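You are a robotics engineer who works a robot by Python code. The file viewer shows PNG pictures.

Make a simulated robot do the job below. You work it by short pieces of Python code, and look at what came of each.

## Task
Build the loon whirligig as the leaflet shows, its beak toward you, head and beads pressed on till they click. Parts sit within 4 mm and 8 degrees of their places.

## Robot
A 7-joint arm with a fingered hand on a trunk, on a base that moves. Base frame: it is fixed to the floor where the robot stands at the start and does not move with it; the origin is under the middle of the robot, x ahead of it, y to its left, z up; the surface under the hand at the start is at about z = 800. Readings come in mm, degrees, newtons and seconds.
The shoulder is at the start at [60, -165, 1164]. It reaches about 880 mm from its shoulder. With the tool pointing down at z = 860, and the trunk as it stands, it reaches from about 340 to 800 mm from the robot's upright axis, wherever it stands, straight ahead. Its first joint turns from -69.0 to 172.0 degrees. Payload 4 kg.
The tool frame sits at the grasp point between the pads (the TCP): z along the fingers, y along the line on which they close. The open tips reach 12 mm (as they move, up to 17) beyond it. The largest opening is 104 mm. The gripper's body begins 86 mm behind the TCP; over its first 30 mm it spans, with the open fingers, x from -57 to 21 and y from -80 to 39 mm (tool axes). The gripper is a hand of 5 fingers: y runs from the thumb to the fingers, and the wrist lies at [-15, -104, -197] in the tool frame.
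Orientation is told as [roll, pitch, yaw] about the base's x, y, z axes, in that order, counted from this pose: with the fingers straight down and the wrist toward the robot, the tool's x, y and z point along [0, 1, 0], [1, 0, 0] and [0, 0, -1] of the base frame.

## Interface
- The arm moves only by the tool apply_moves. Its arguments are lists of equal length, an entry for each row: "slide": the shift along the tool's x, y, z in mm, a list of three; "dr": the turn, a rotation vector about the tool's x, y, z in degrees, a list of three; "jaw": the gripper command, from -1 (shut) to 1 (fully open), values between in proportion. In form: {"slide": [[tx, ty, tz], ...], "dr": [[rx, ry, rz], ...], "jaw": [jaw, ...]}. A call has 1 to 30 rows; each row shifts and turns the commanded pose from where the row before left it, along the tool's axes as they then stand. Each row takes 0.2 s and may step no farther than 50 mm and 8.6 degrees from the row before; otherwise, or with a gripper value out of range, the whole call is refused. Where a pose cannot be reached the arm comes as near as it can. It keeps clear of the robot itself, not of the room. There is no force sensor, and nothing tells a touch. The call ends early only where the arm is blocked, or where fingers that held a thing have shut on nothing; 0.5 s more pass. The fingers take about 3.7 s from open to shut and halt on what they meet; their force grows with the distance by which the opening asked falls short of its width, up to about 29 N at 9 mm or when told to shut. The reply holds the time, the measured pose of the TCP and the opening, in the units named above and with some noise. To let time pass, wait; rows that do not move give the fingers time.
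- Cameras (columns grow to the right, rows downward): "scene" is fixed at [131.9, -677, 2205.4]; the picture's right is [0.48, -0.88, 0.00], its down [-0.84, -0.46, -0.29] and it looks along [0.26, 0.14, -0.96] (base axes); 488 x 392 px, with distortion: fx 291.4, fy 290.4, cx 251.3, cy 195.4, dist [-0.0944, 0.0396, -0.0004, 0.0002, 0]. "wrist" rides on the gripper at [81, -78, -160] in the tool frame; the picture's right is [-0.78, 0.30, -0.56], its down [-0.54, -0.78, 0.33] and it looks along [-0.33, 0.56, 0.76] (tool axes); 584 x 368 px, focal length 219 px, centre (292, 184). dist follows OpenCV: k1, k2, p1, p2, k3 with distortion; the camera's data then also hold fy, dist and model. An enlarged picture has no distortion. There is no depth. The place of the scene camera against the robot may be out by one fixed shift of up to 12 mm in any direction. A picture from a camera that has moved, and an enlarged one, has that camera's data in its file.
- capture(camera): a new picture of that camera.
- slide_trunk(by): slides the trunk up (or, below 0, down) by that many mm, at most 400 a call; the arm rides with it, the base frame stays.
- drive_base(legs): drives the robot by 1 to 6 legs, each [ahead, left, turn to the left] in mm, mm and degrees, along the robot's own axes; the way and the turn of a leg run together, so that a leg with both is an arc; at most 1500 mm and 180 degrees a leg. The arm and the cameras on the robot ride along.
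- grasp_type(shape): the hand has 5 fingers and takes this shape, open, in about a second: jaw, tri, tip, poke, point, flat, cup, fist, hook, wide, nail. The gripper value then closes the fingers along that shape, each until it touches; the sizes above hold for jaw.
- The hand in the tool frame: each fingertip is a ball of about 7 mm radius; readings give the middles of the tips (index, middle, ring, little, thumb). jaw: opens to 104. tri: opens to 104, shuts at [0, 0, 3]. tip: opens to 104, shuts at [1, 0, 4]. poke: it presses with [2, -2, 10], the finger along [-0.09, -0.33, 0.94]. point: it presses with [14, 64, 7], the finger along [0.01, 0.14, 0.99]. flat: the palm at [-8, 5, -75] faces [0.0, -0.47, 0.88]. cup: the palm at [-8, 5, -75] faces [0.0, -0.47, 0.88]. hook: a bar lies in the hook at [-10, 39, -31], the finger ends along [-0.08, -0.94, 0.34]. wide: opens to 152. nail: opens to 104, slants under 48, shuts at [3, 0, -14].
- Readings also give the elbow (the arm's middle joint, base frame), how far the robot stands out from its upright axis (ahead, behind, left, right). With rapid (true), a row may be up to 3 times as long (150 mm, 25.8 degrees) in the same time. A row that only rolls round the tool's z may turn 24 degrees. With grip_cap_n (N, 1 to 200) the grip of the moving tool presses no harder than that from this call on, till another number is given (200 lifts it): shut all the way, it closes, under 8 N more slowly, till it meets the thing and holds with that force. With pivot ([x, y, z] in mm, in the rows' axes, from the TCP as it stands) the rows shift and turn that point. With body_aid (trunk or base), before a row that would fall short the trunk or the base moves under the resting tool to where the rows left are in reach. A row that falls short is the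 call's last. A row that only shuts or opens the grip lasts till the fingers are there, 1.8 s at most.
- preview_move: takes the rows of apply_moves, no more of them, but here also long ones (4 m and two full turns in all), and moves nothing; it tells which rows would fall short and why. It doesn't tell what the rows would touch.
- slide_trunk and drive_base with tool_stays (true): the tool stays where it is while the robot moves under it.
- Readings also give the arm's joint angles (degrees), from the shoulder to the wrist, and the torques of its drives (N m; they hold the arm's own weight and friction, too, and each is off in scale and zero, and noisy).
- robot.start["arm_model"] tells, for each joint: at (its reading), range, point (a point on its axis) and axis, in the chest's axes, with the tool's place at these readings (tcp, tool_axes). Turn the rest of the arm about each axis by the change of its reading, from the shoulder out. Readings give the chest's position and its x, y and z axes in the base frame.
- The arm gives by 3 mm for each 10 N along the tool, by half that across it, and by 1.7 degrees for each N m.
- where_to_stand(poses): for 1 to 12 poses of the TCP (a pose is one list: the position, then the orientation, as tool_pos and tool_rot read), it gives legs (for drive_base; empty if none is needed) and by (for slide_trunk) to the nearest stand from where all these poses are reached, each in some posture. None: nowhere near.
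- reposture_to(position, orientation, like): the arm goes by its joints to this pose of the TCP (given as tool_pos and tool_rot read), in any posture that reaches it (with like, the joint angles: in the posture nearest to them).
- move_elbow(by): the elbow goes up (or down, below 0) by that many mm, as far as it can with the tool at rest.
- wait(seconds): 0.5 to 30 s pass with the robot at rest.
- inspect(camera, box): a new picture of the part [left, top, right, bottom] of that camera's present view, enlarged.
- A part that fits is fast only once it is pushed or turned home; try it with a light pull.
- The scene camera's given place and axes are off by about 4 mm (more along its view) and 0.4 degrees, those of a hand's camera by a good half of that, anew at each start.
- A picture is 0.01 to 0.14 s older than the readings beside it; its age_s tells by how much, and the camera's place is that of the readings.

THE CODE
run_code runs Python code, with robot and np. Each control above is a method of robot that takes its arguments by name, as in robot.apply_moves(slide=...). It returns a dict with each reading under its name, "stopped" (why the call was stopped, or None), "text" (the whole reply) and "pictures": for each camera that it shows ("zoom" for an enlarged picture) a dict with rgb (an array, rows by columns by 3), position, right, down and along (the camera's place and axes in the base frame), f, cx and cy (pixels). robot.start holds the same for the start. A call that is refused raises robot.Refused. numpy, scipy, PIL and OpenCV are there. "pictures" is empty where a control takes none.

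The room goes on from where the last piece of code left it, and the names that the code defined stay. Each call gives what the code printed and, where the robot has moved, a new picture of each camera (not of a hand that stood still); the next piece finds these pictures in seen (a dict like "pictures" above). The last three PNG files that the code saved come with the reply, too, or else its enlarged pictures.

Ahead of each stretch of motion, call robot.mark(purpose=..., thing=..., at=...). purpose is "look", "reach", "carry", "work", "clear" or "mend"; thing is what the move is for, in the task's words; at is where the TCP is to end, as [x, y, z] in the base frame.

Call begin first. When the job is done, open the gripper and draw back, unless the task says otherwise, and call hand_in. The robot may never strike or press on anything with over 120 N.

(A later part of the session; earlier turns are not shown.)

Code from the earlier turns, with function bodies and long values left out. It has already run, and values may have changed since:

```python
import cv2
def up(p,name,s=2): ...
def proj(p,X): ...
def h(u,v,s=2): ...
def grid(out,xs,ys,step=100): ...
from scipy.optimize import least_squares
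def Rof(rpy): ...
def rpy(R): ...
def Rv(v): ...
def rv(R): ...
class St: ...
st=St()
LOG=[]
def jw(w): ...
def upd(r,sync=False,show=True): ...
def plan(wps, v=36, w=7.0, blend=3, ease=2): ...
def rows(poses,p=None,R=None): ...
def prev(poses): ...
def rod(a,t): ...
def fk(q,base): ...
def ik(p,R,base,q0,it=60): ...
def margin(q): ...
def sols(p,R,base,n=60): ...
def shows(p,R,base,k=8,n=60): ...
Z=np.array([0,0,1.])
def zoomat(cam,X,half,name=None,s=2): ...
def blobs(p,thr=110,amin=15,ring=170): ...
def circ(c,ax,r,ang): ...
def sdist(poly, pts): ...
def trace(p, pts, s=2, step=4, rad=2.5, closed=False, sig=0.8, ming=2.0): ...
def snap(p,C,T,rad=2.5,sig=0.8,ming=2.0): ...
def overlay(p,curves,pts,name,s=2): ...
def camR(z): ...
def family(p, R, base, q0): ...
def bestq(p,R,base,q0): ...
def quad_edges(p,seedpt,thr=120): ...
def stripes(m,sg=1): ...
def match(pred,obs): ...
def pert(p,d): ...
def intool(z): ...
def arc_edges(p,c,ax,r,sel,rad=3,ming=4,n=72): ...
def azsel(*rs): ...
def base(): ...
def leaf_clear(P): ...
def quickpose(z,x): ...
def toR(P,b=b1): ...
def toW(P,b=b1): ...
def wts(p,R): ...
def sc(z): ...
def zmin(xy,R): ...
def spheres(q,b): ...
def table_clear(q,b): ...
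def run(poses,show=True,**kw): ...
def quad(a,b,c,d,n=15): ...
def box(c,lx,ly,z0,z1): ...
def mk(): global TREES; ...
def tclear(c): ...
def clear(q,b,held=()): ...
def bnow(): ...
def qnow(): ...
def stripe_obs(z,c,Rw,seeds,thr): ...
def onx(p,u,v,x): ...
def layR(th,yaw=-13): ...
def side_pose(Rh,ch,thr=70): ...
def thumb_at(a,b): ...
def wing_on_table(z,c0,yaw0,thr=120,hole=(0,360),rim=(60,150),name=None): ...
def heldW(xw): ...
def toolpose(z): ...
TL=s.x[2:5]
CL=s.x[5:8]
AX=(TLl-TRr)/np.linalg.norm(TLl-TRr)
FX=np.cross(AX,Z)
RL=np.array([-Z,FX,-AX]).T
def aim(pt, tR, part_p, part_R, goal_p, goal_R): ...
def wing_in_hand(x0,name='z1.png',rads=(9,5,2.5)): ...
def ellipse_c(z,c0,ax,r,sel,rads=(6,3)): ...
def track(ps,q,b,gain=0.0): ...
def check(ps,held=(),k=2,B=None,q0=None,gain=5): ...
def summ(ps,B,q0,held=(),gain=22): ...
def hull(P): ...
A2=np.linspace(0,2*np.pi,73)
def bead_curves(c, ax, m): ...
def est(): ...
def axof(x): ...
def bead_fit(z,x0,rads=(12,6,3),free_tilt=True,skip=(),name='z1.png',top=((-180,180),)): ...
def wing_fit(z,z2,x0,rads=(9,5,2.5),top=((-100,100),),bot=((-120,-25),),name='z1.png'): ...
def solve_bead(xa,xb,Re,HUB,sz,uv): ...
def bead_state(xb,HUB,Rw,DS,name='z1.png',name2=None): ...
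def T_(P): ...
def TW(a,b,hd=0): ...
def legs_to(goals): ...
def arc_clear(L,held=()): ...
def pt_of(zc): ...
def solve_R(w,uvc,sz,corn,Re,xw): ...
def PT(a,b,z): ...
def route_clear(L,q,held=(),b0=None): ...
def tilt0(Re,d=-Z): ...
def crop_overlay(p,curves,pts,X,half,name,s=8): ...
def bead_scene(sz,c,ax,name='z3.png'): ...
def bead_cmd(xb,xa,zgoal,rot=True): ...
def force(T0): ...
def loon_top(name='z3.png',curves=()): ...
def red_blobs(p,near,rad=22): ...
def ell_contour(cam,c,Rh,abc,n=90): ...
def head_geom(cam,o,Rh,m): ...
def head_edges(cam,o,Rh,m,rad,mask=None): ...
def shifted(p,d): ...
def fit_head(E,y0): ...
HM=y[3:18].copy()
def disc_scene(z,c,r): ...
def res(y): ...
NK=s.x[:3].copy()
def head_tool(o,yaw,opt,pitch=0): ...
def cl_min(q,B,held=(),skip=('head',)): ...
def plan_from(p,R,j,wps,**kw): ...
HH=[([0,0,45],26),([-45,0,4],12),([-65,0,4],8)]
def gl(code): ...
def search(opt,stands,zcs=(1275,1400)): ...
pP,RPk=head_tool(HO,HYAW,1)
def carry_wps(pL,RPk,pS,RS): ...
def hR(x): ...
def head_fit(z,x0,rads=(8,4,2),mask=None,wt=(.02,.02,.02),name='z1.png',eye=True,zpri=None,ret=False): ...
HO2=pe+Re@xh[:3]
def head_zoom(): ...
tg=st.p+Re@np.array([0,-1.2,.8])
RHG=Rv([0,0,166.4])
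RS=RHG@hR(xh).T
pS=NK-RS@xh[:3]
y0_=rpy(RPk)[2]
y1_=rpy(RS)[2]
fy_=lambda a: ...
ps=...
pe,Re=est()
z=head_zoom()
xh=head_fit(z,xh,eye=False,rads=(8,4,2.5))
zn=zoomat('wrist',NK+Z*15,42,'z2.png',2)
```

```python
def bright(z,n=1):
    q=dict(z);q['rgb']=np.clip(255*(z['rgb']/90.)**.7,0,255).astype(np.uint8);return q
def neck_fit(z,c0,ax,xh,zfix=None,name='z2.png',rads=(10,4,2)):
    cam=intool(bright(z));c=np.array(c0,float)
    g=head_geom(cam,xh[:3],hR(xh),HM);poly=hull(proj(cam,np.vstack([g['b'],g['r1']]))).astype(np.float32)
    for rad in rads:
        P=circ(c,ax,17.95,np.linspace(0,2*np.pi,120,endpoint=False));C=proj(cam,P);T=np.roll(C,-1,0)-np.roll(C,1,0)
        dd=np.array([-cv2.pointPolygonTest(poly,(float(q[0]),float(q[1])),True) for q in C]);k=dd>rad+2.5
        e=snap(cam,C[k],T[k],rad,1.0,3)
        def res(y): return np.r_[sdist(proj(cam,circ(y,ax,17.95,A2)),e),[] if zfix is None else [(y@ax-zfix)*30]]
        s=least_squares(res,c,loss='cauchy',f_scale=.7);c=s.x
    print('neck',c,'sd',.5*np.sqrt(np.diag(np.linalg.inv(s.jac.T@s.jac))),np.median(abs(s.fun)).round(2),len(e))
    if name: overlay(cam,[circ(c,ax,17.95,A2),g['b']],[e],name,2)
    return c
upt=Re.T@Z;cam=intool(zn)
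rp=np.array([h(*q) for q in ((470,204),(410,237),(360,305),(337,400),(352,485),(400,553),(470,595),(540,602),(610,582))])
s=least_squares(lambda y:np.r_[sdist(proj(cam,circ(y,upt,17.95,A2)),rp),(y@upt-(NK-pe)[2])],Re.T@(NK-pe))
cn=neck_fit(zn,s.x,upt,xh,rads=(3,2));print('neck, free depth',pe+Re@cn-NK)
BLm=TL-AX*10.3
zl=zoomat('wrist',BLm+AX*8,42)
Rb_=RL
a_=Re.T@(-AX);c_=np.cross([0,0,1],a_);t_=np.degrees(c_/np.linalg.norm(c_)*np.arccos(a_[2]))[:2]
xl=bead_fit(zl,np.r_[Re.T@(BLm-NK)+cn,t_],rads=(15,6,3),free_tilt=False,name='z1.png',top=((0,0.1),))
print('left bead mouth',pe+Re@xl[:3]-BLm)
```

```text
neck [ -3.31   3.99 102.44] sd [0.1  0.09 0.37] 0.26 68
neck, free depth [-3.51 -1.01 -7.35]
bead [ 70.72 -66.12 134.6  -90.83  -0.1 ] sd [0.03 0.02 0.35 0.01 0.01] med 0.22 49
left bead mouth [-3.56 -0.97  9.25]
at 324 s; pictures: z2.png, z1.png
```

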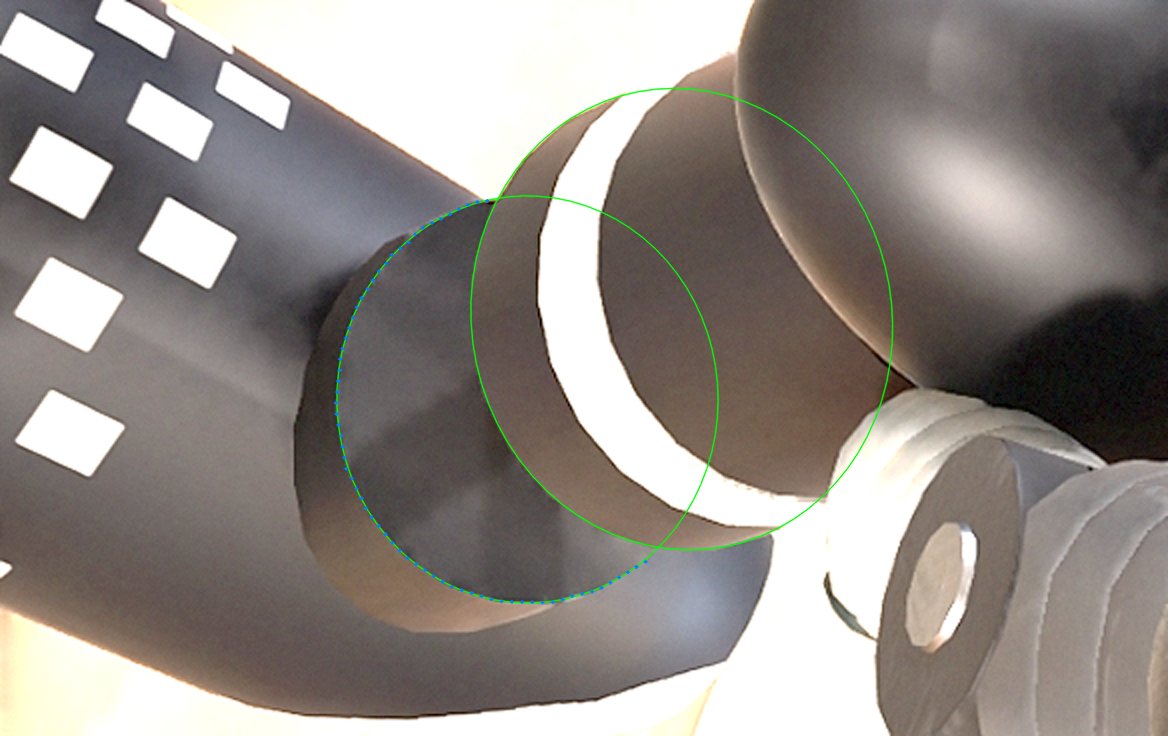

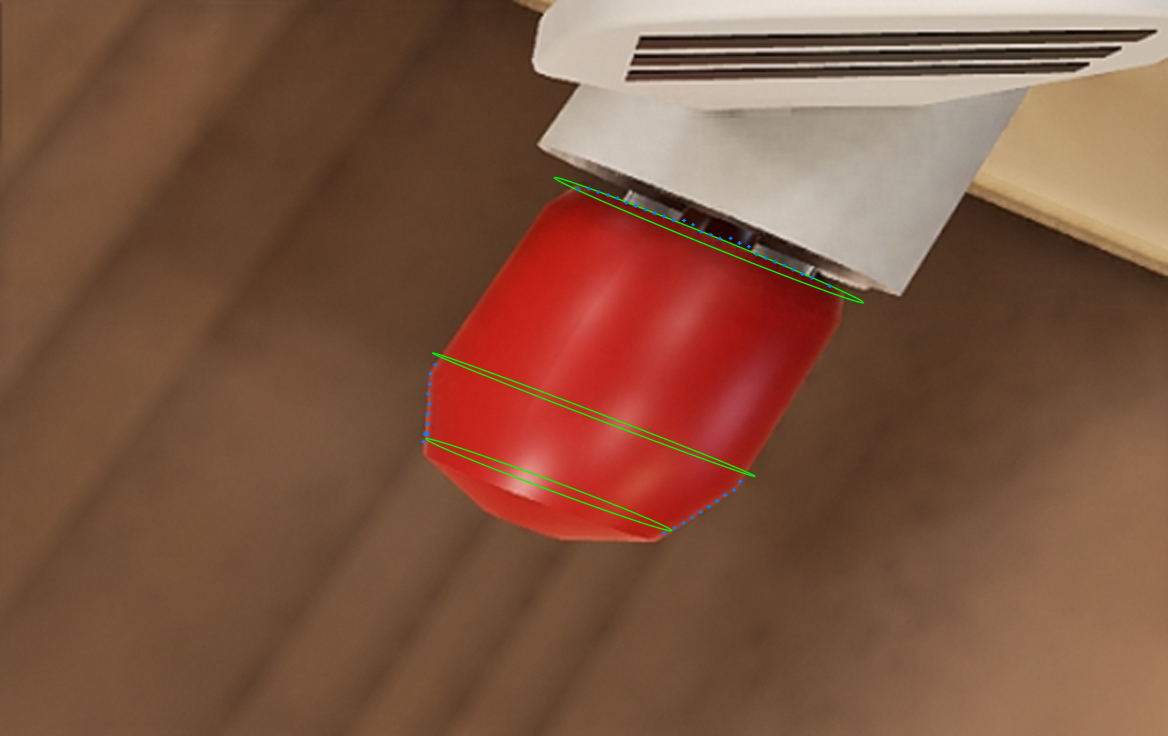

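```python
cl_=intool(zl);cam=intool(zn)
HUBL=CL+22.4*AX-.5*Z
uvn=proj(cam,cn)
def res(y):
    f=lambda P:Re.T@(P-pe+y)
    ring=proj(cl_,circ(f(HUBL),Re.T@AX,15,np.linspace(0,2*np.pi,360)))
    return np.r_[proj(cam,f(NK))-uvn,ring[ring[:,0].argmin()]-h(539,146),ring[ring[:,0].argmax()]-h(902,294)]
s=least_squares(res,[-3,-1,-7.]);print(s.x,s.fun)
for dz in (s.x[2],-6,-7.35):
    c_=neck_fit(zn,cn,upt,xh,zfix=(NK-pe)[2]+dz,rads=(2,),name=None);print(dz,'foot - neck (base axes)',Re@(xh[:3]-c_))
xh2=head_fit(bright(zn),xh,eye=False,rads=(3,2),wt=(3,3,3),name='z1.png');print(Re@(xh2[:3]-cn))
```

```text
[-3.14 -0.82 -6.38] [-0.2  -0.19 -0.34  0.05  0.53  0.12]
neck [ -3.05   3.75 101.49] sd [0.02 0.02 0.02] 0.25 67
-6.383192088635689 foot - neck (base axes) [ 2.97  0.45 41.63]
neck [ -3.17   3.86 101.92] sd [0.11 0.1  0.41] 0.26 67
-6 foot - neck (base axes) [ 3.09  0.52 42.08]
neck [ -3.31   3.99 102.44] sd [0.02 0.02 0.02] 0.25 67
-7.35 foot - neck (base axes) [ 3.24  0.61 42.6 ]
head [ 1.3   2.09 60.41 -0.42 -1.51 -1.23] sd [0.09 0.09 0.32 0.06 0.05 0.36] med 0.21 {'ell': 20, 'b': 27, 'r1': 30, 'r2': 29} centre [-2.21  1.75  2.52]
[ 3.13  0.57 42.2 ]
at 324 s; pictures: z1.png
```

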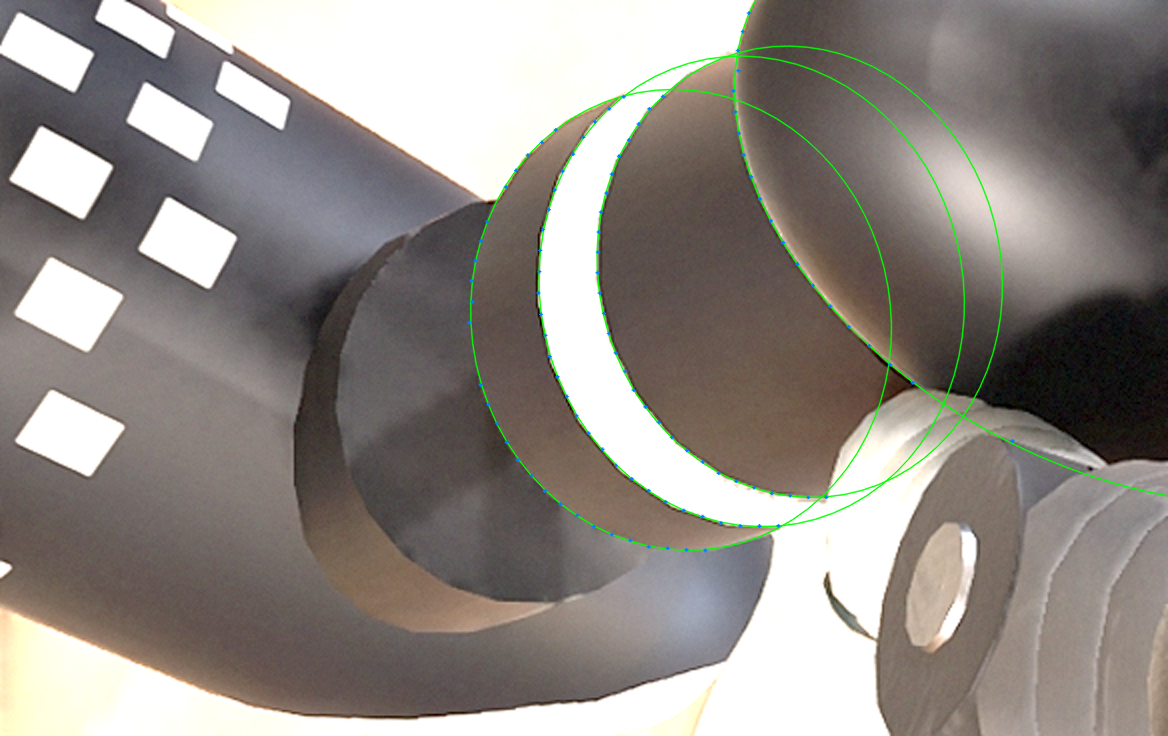

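```python
DN=np.array([-3.3,-.9,-6.8])
def head_cmd(xh,rel,zgoal,rot=True):
    pe,Re=est();dR=RHG@(Re@hR(xh)).T if rot else np.eye(3);m=Re@xh[:3]
    return st.p+np.array([0,0,zgoal])-rel+m-dR@m,dR@st.R
def head_state(xh,neck=True):
    pe,Re=est();xh=head_fit(head_zoom(),xh,eye=False,rads=(8,4,2.5))
    print('by the arm',pe+Re@xh[:3]-NK-DN,'turn',rv(RHG.T@Re@hR(xh)),'cmd err',pe-st.p,st.r['grip_width'])
    zn=zoomat('wrist',NK+DN+Z*12,42);rel=None
    if neck:
        c0=Re.T@(NK+DN-pe)
        cn=neck_fit(zn,c0,Re.T@Z,xh,zfix=c0@(Re.T@Z),rads=(7,3,2));rel=Re@(xh[:3]-cn);print('foot - neck',rel)
    else: up(bright(zn),'z2.png',2)
    return xh,rel,zn
p_,R_=head_cmd(xh,np.array([3.05,.5,42.0]),16)
run(plan([(p_,R_,None)],v=11),show=False)
xh,rel,zn=head_state(xh)
zl=zoomat('wrist',HUBL+DN,42,'z3.png',2)
```

```text
head [ 1.8   1.97 59.9  -0.65 -1.43  0.21] sd [0.09 0.08 0.29 0.09 0.03 0.24] med 0.17 {'ell': 46, 'b': 30, 'r1': 30, 'r2': 29} centre [-1.79  1.3   2.01]
by the arm [ 1.56  0.91 17.07] turn [ 0.03  0.49 -0.11] cmd err [0.63 0.69 4.47] 27.8
neck [ 0.15  2.45 76.92] sd [0.02 0.02 0.02] 0.34 53
foot - neck [ 1.11  0.04 17.07]
at 325 s; pictures: scene, wrist, z1.png, z2.png, z3.png
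```

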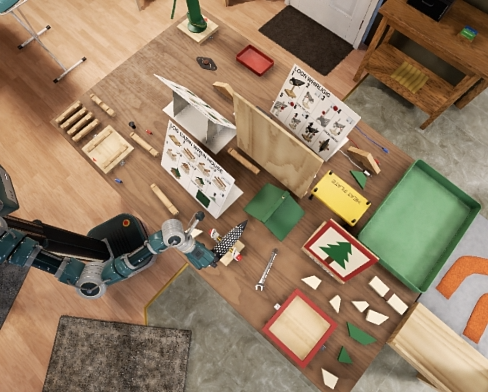

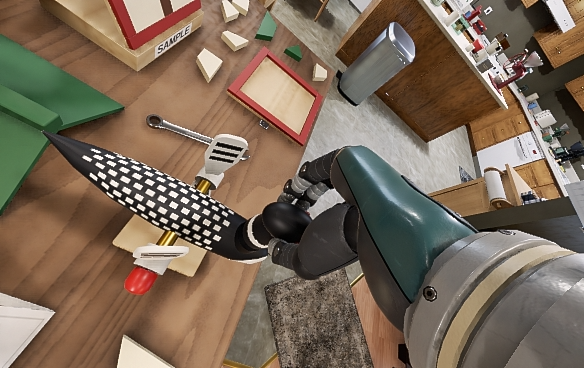

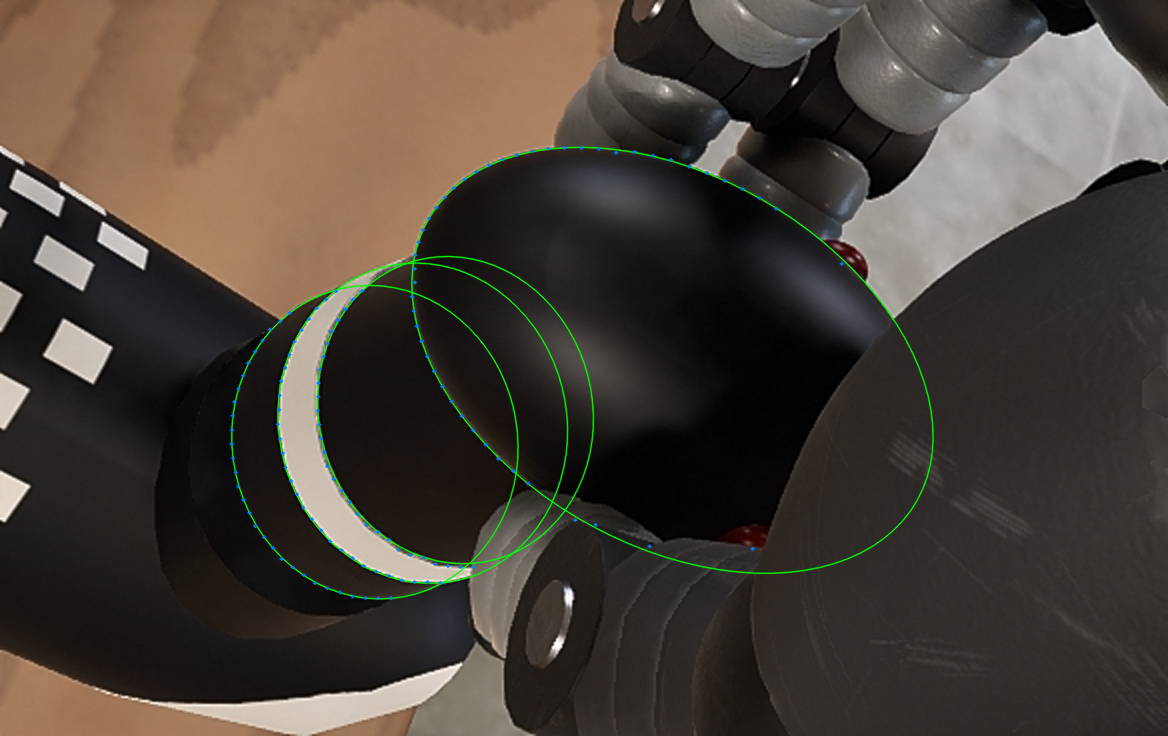

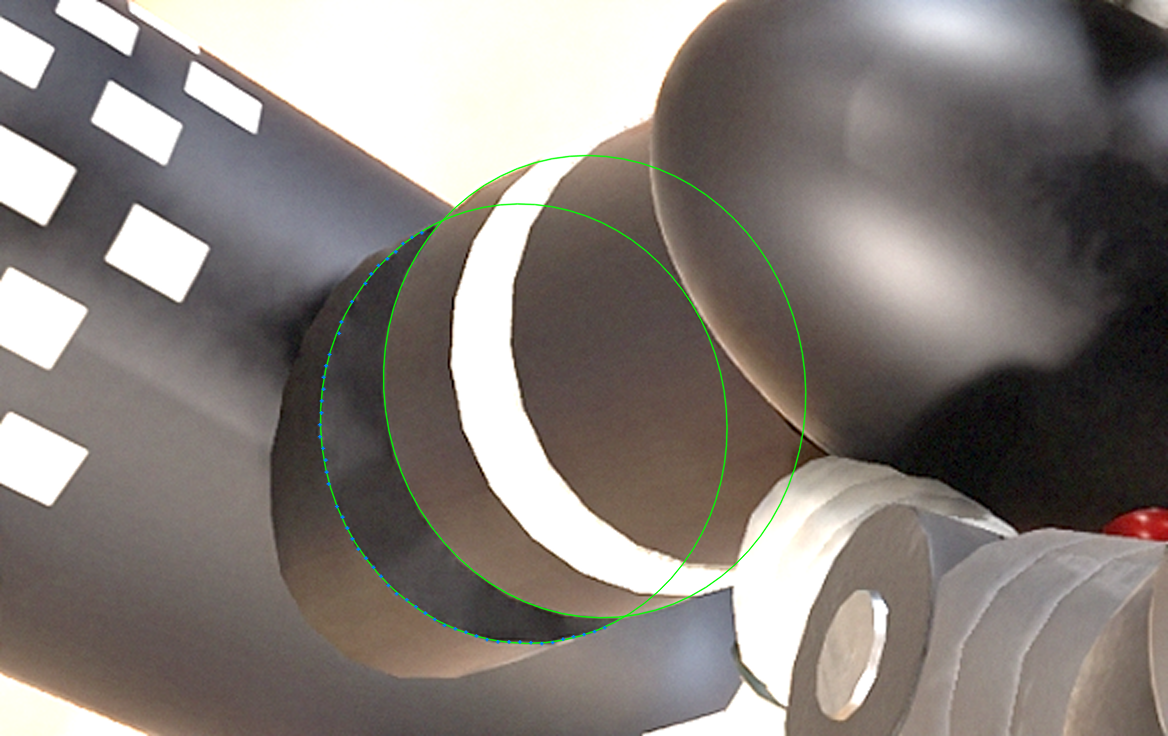

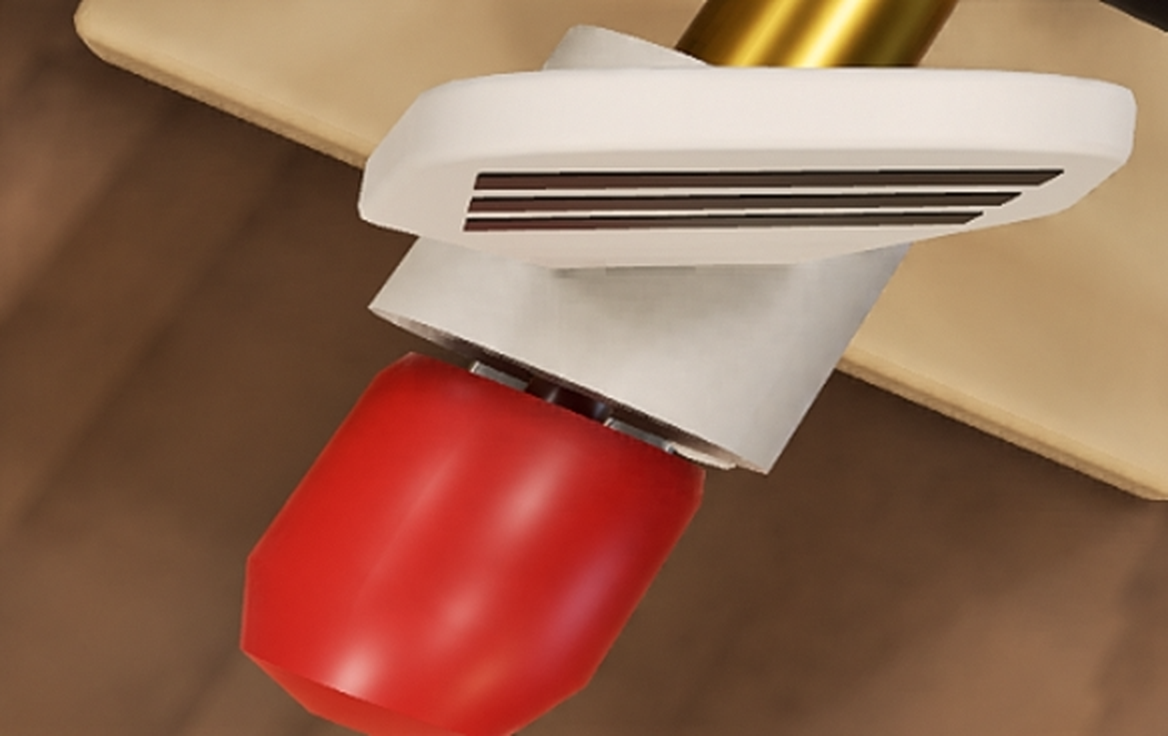

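```python
pe,Re=est();cl_=intool(zl);cam=intool(zn);cn=xh[:3]-Re.T@rel;uvn=proj(cam,cn)
def res(y):
    f=lambda P:Re.T@(P-pe+y)
    ring=proj(cl_,circ(f(HUBL),Re.T@AX,15,np.linspace(0,2*np.pi,360)))
    return np.r_[proj(cam,f(NK))-uvn,ring[ring[:,0].argmin()]-h(369,307),ring[ring[:,0].argmax()]-h(768,473)]
s=least_squares(res,DN);rel2=pe+Re@xh[:3]-NK-s.x;print(s.x,s.fun,rel2)
assert np.abs(rel2-rel).max()<1.6
relm=(rel+rel2)/2
p0=st.p-np.r_[relm[:2],0];TF=np.array(st.r['joint torques']);e_free=pe-st.p
robot.mark(purpose='work',thing='head',at=[float(v) for v in p0-Z*(relm[2]+1)])
run([(p0-Z*d,st.R,st.j) for d in (1.5,3.5,6,9,12,15,relm[2]+1)],show=False)
xh,_,zn=head_state(xh,neck=False);print('force',force(TF),e_free)
```

```text
[-2.61  0.15 -6.18] [-0.05  0.16 -0.57  0.59  0.63 -0.76] [ 0.88 -0.14 16.45]
head [ 1.3   1.55 55.58 -0.41 -3.3   0.75] sd [0.1  0.08 0.3  0.09 0.04 0.22] med 0.22 {'ell': 46, 'b': 28, 'r1': 29, 'r2': 28} centre [-0.39  1.1  -2.4 ]
by the arm [0.92 0.05 5.06] turn [-0.19 -1.7  -1.04] cmd err [ 1.83 -0.76  5.93] 28.2
force [-0.61  0.99 -2.8 ] [0.63 0.69 4.47]
at 327 s; pictures: scene, wrist, z1.png, z2.png
```

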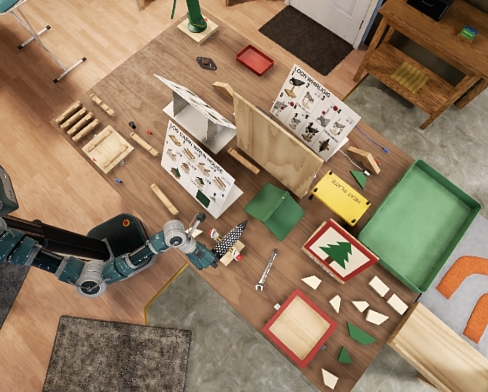

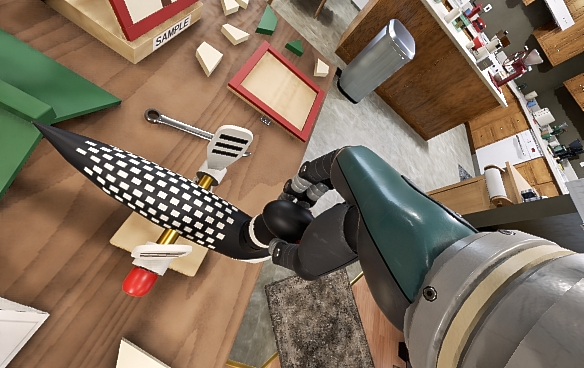

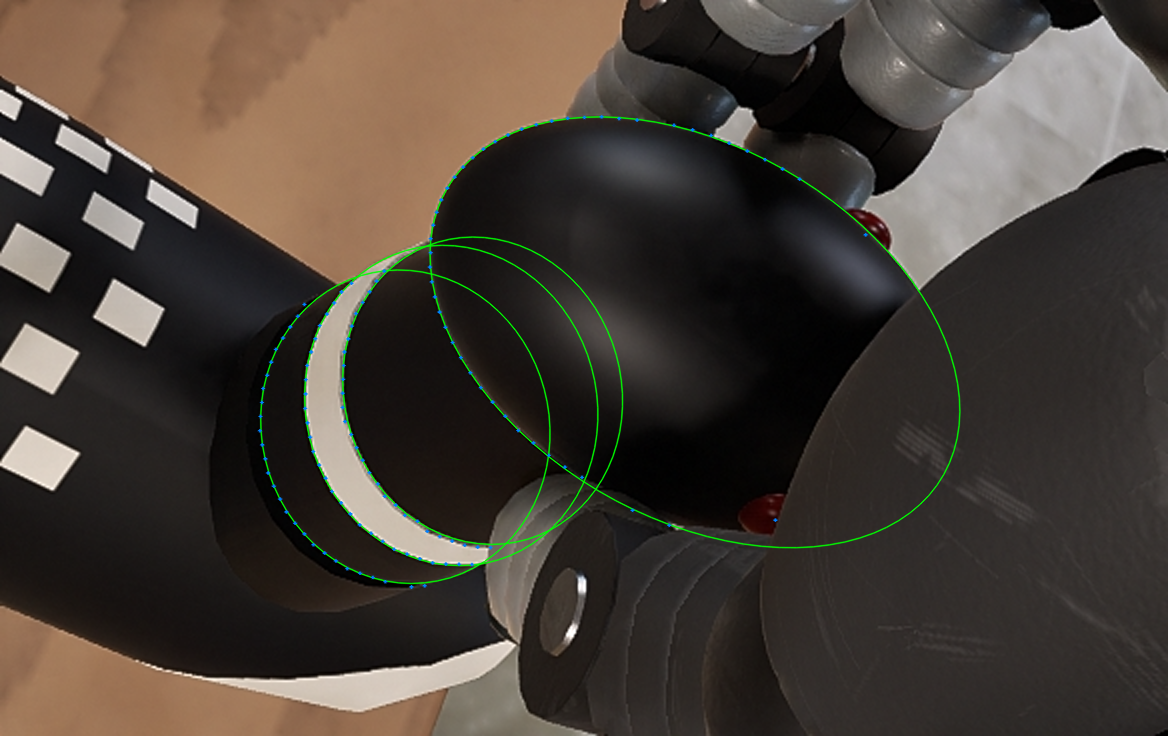

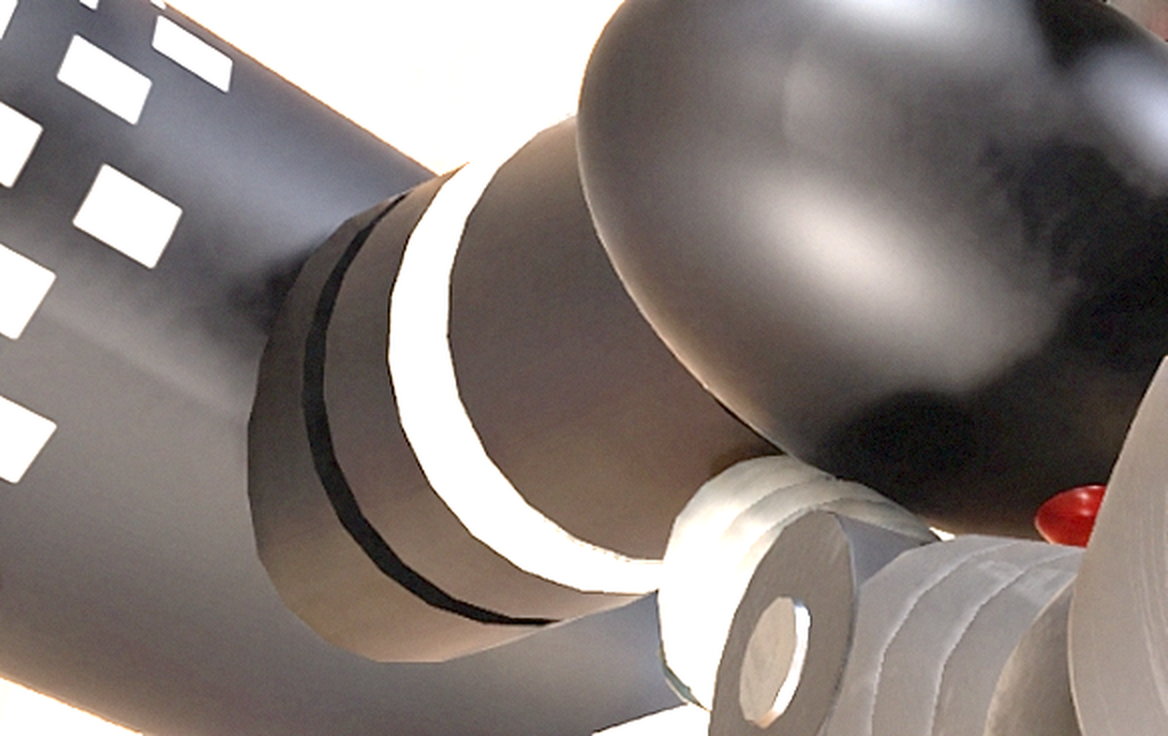

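```python
for l in LOG[-3:]: print(l['time_s'],l['grip_width'],l['fingertips'],l['joint torques'],l['tool_pos'],l['tool_rot'])
pe,Re=est();c0=Re.T@(NK+DN+[.5,.5,.3]-pe)
cn=neck_fit(zn,c0,Re.T@Z,xh,zfix=c0@(Re.T@Z),rads=(3,2));print(Re@(xh[:3]-cn))
z=zoomat('wrist',st.mp+st.mR@[-5,5,-10],90,'z3.png',2)
```

```text
323.6 27.7 [[8.3, 21.4, 4.6], [-9.1, 19.9, 4.7], [-24.3, -5.1, -66.0], [-37.0, -5.8, -70.7], [-1.1, -21.3, 2.6]] [14.84, 8.93, 5.05, 4.67, -0.7, 0.37, -0.03] [152.9, -479.6, 1100.8] [2.3, 0.8, -103.5]
324.9 27.8 [[8.3, 21.4, 4.6], [-9.1, 19.9, 4.7], [-24.3, -5.1, -66.0], [-37.0, -5.8, -70.7], [0.3, -20.2, 2.6]] [13.68, 9.21, 5.28, 5.05, -0.7, 0.4, 0.05] [152.7, -480.9, 1076.2] [1.9, 0.6, -103.5]
326.8 28.2 [[9.0, 20.9, 4.7], [-9.3, 18.4, 2.8], [-24.3, -5.1, -66.0], [-37.0, -5.8, -70.7], [-1.5, -21.6, 1.3]] [11.86, 8.52, 4.14, 4.37, -0.35, 0.13, -0.04] [153.1, -481.7, 1059.3] [1.6, 0.5, -103.8]
neck [ 1.16  1.64 60.34] sd [0.02 0.02 0.02] 0.2 44
[0.03 0.04 4.77]
at 327 s; pictures: z2.png, z3.png
```

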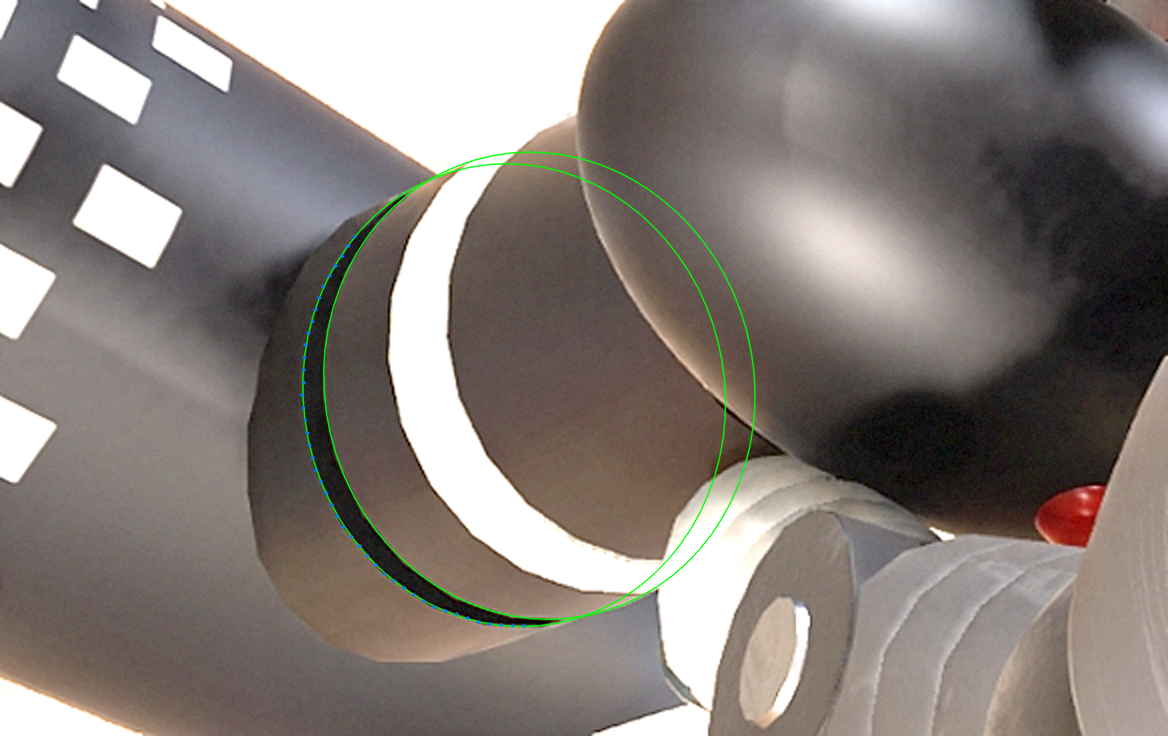

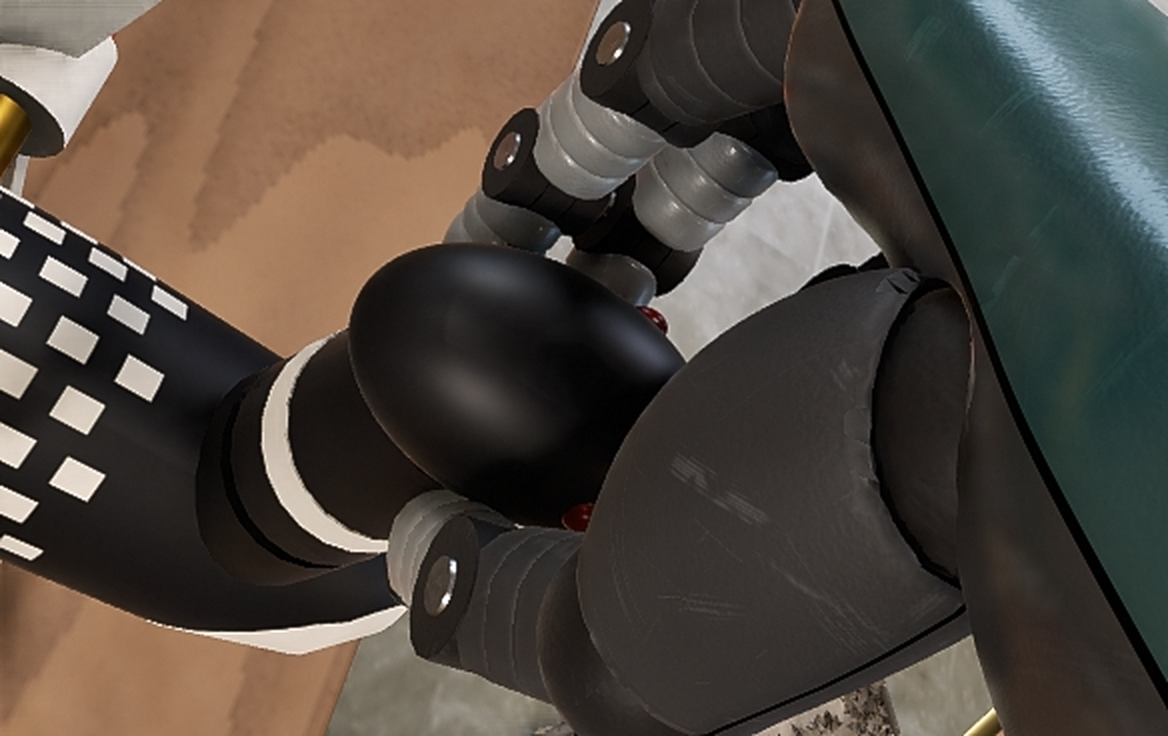

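```python
p0=st.p-FX*1.5
robot.mark(purpose='work',thing='head',at=[float(v) for v in p0-Z*5])
run([(p0,st.R,jw(19)),(p0,st.R,jw(19))]+[(p0-Z*d,st.R,jw(19)) for d in (2,4,6,8)],show=False,grip_cap_n=26)
xh,_,zn=head_state(xh,neck=False);print('force',force(TF),e_free,st.r['fingertips'],st.r['joint torques'])
```

```text
head [ 1.92  1.53 55.14  0.09 -3.23  1.11] sd [0.07 0.06 0.22 0.07 0.04 0.17] med 0.23 {'ell': 47, 'b': 26, 'r1': 29, 'r2': 28} centre [ 0.16  1.56 -2.83]
by the arm [1.02 0.94 0.9 ] turn [-0.76 -1.41 -1.38] cmd err [ 2.58 -0.1   9.3 ] 26.0
force [-0.81 -0.04 -8.26] [0.63 0.69 4.47] [[9.0, 20.9, 4.7], [-8.6, 17.2, 2.8], [-25.5, -2.9, -65.7], [-37.0, -5.8, -70.7], [0.4, -19.8, 1.7]] [9.05, 7.58, 3.18, 2.72, 0.13, -0.06, -0.06]
at 328 s; pictures: scene, wrist, z1.png, z2.png
```

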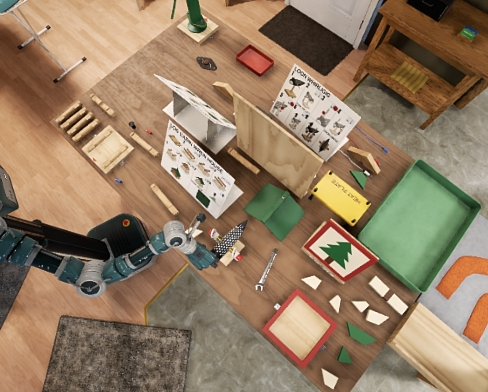

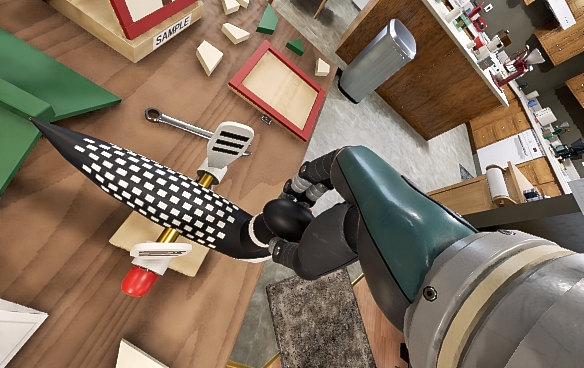

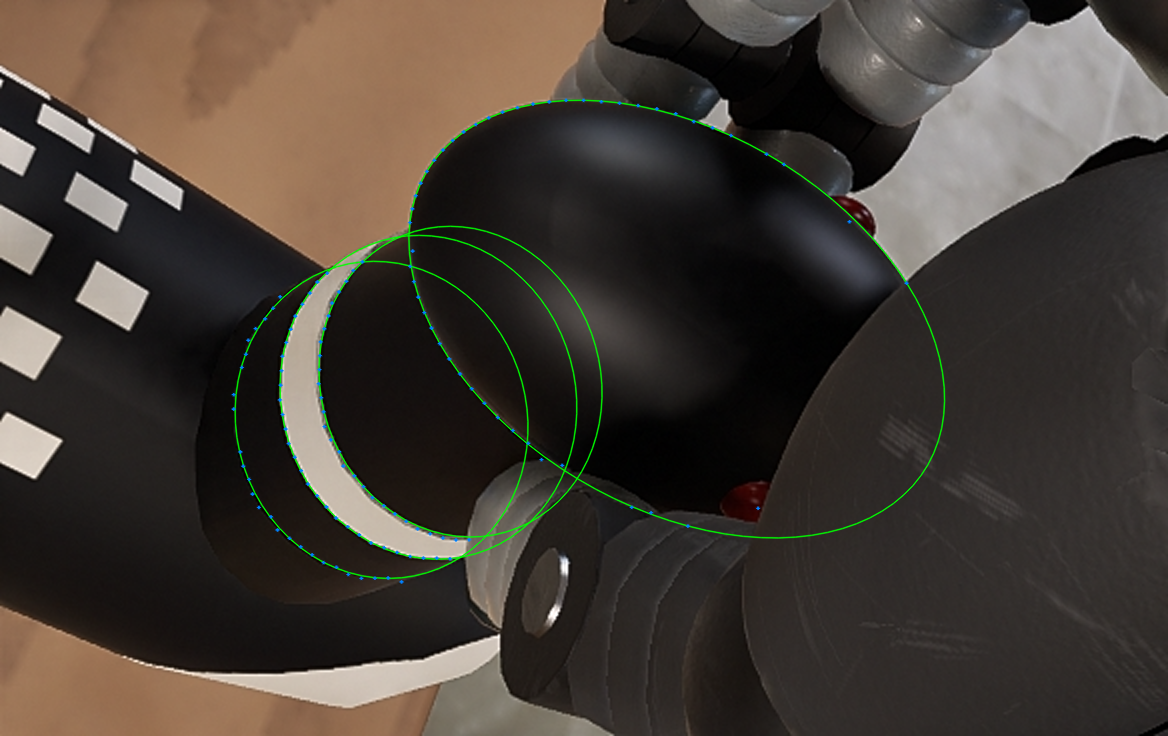

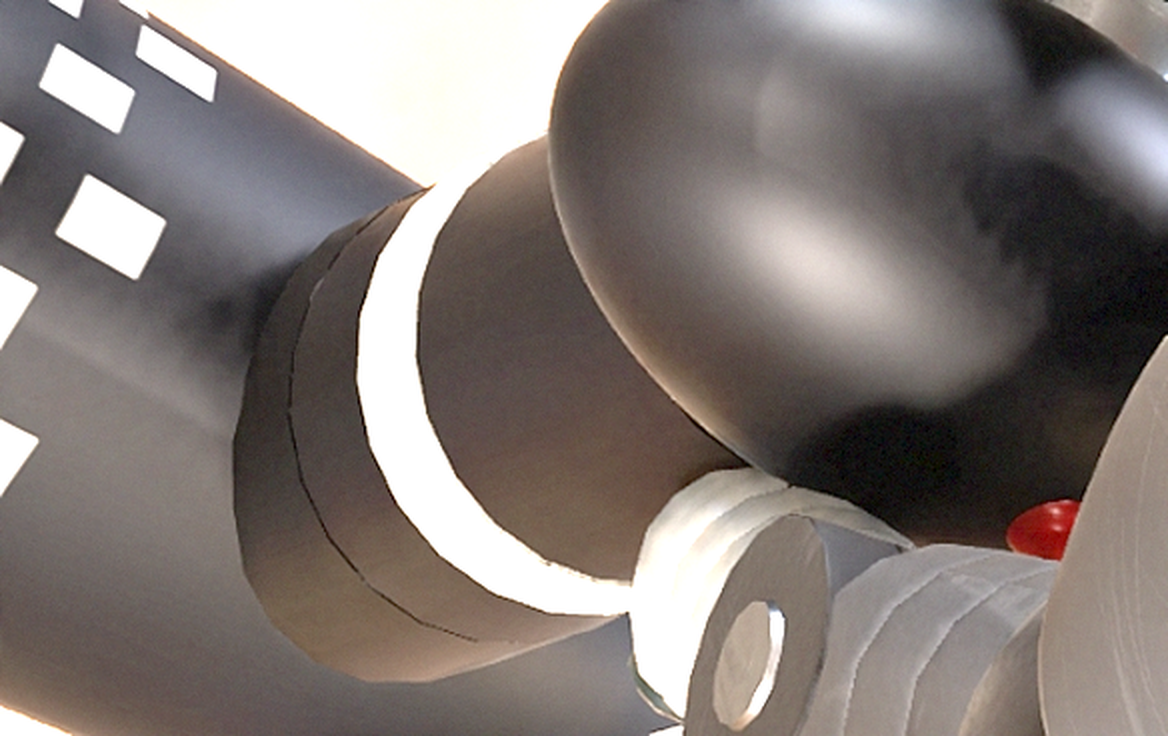

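```python
p0=st.p.copy()
run([(p0+Z*d,st.R,jw(19)) for d in (-2,-2,2,6,8.5)],show=False)
xh,_,zn=head_state(xh,neck=False);print('force',force(TF),e_free,st.r['fingertips'],st.r['joint torques'])
```

```text
head [ 2.54  1.81 56.92 -0.47 -2.27  0.63] sd [0.1  0.08 0.31 0.11 0.04 0.24] med 0.23 {'ell': 48, 'b': 8, 'r1': 29, 'r2': 28} centre [-0.19  1.28 -1.01]
by the arm [ 0.42  0.33 -0.05] turn [-0.19 -0.74 -0.81] cmd err [ 1.66 -0.37  1.63] 24.0
force [-2.11  0.3   5.33] [0.63 0.69 4.47] [[9.0, 20.9, 4.7], [-9.1, 17.9, 4.1], [-25.5, -2.9, -65.7], [-37.0, -5.8, -70.7], [-0.6, -21.0, 2.7]] [15.76, 11.64, 6.6, 5.95, -1.16, 0.39, 0.08]
at 330 s; pictures: scene, wrist, z1.png, z2.png
```

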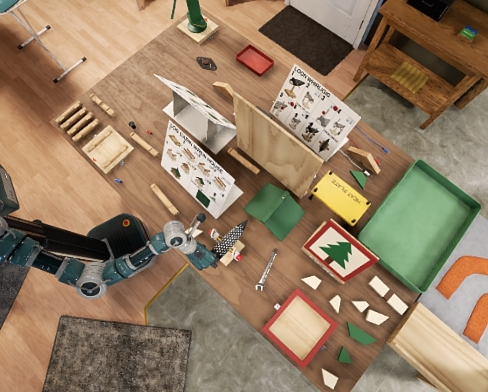

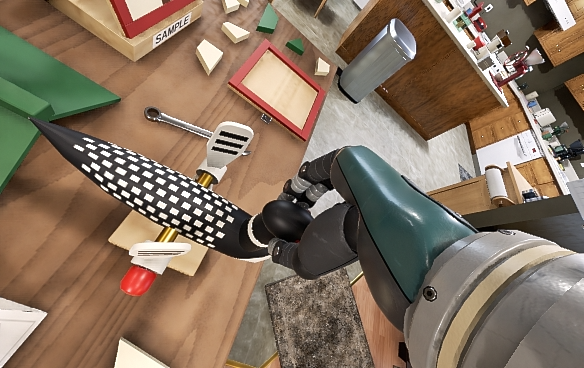

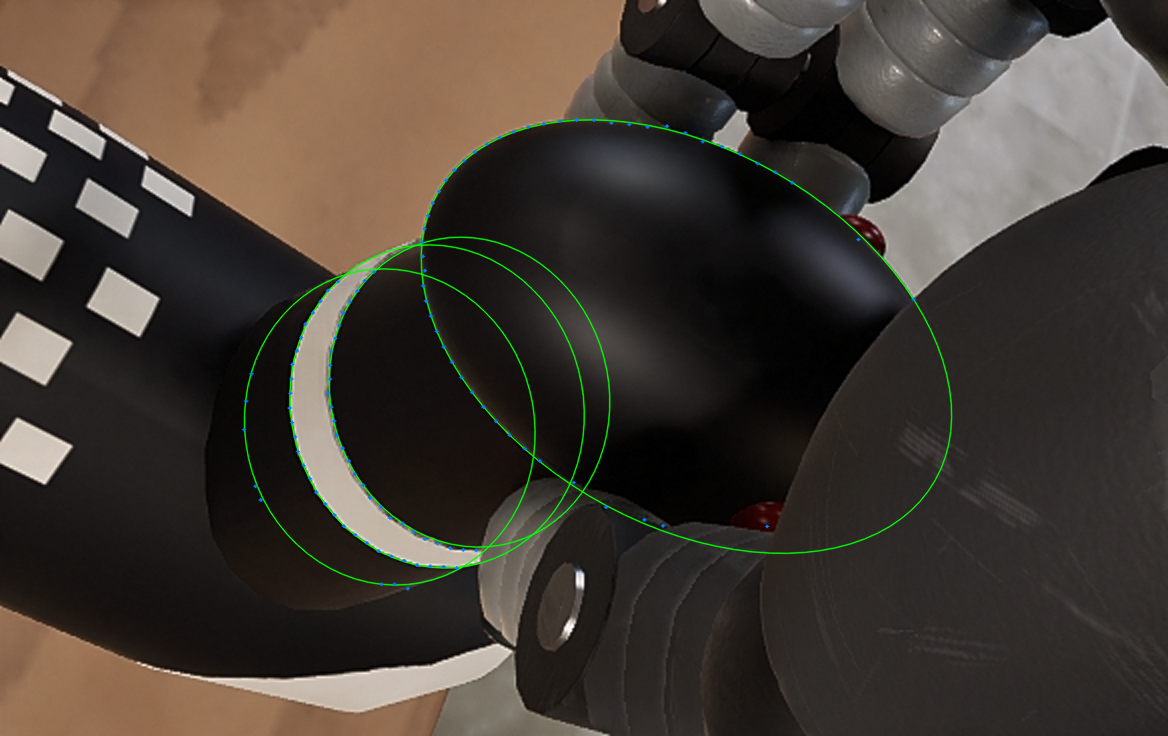

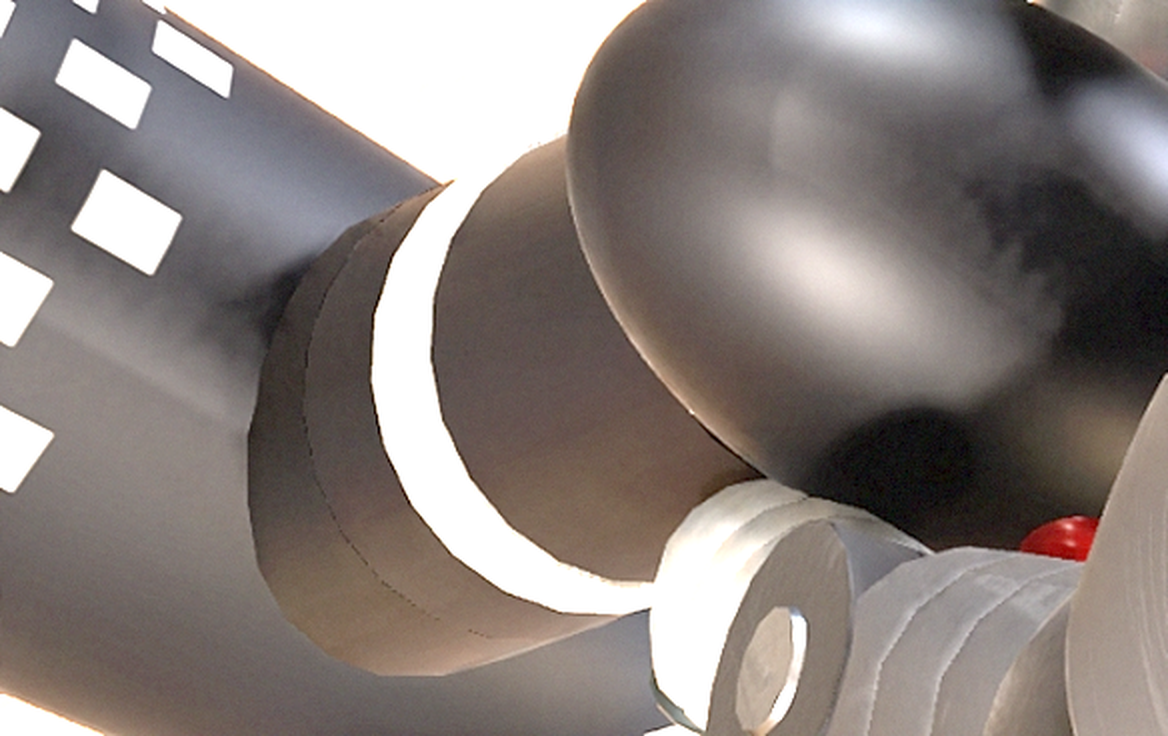

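```python
p0=st.p.copy()
run([(p0+Z*d,st.R,jw(19)) for d in (1.5,3)],show=False)
xh,_,zn=head_state(xh,neck=False);print('force',force(TF),e_free,st.r['fingertips'],st.r['joint torques'])
def force_log(i,i0):
    l=LOG[i];c=l['chest position'];a=l['chest axes'][0];B=(c[0],c[1],np.degrees(np.arctan2(a[1],a[0])),c[2])
    t,Q,pts,axs=fk(np.array(l['joint angles']),B);J=np.cross(axs,t-pts)/1000
    return Q.T@np.linalg.lstsq(J,np.array(l['joint torques'])-LOG[i0]['joint torques'],rcond=None)[0]
for lo,hi in ((108,118),(290,296),(323,335)):
    I=[i for i,l in enumerate(LOG) if lo<=l['time_s']<=hi]
    for i in I: print(LOG[i]['time_s'],LOG[i]['tool_pos'],LOG[i]['joint torques'],force_log(i,I[0]))
```

```text
head [ 2.89  2.08 57.17 -0.16 -2.4   3.15] sd [0.07 0.07 0.24 0.07 0.03 0.2 ] med 0.15 {'ell': 46, 'b': 29, 'r1': 29, 'r2': 28} centre [ 0.29  1.71 -0.78]
by the arm [0.57 0.99 1.59] turn [-0.68 -0.88 -3.38] cmd err [1.5  0.49 0.52] 24.6
force [-3.02 -0.56  9.66] [0.63 0.69 4.47] [[7.6, 21.0, 4.8], [-9.2, 17.8, 4.7], [-25.5, -2.9, -65.7], [-37.0, -5.8, -70.7], [1.9, -20.2, 2.7]] [17.86, 13.55, 7.89, 6.77, -1.87, 0.57, 0.12]
108.3 [250.6, -395.9, 959.8] [8.14, 4.31, 3.74, 5.59, -1.09, 0.18, 0.01] [0. 0. 0.]
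110.4 [248.2, -413.0, 958.2] [8.23, 4.69, 3.88, 5.25, -0.93, 0.41, 0.04] [0.82 1.41 1.14]
111.9 [245.9, -420.9, 957.9] [8.04, 6.37, 5.12, 5.25, -1.15, 0.02, 0.03] [-0.58 -0.54  4.3 ]
113.1 [247.2, -421.3, 958.4] [8.28, 8.87, 7.2, 4.25, -1.36, -0.4, -0.06] [-1.   -0.27 10.66]
114.2 [247.5, -420.5, 958.1] [9.25, 3.29, 2.58, 6.69, -1.65, 0.69, 0.03] [-2.01  0.84 -4.01]
116.1 [247.1, -420.4, 959.0] [7.46, 5.11, 3.78, 5.91, -1.13, 0.05, 0.03] [-0.64 -2.35  0.46]
117.7 [260.9, -361.0, 958.3] [8.22, 3.24, 3.29, 5.99, -1.12, 0.14, 0.03] [-0.57 -0.59 -2.3 ]
290.2 [203.4, -605.1, 959.7] [7.42, -0.1, 2.33, 7.12, 0.95, 0.18, -0.07] [0. 0. 0.]
291.5 [202.9, -591.9, 961.8] [7.12, -0.93, 2.32, 6.82, 0.98, 0.11, -0.11] [-0.52  1.53  1.46]
293.0 [205.9, -579.2, 961.5] [6.04, -2.0, -0.05, 7.81, 0.88, -0.42, -0.18] [-0.26 -0.27  6.  ]
294.3 [205.7, -577.2, 962.3] [5.49, -2.89, -1.45, 8.78, 1.04, -0.98, -0.09] [ 0.85 -2.06  8.64]
295.1 [205.8, -577.2, 962.6] [7.97, 0.51, 3.38, 7.37, 1.39, -0.1, -0.04] [ 1.52 -1.72 -2.91]
323.6 [152.9, -479.6, 1100.8] [14.84, 8.93, 5.05, 4.67, -0.7, 0.37, -0.03] [0. 0. 0.]
324.9 [152.7, -480.9, 1076.2] [13.68, 9.21, 5.28, 5.05, -0.7, 0.4, 0.05] [-1.7  -1.04 -0.1 ]
326.8 [153.1, -481.7, 1059.3] [11.86, 8.52, 4.14, 4.37, -0.35, 0.13, -0.04] [-2.6  -1.83  2.65]
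328.4 [151.2, -481.0, 1054.4] [9.05, 7.58, 3.18, 2.72, 0.13, -0.06, -0.06] [-2.77 -0.8   8.04]
329.9 [151.5, -481.0, 1055.8] [15.76, 11.64, 6.6, 5.95, -1.16, 0.39, 0.08] [-3.69 -0.87 -5.56]
330.8 [151.3, -479.7, 1057.5] [17.86, 13.55, 7.89, 6.77, -1.87, 0.57, 0.12] [-4.25  0.16 -9.91]
at 331 s; pictures: scene, wrist, z1.png, z2.png
```

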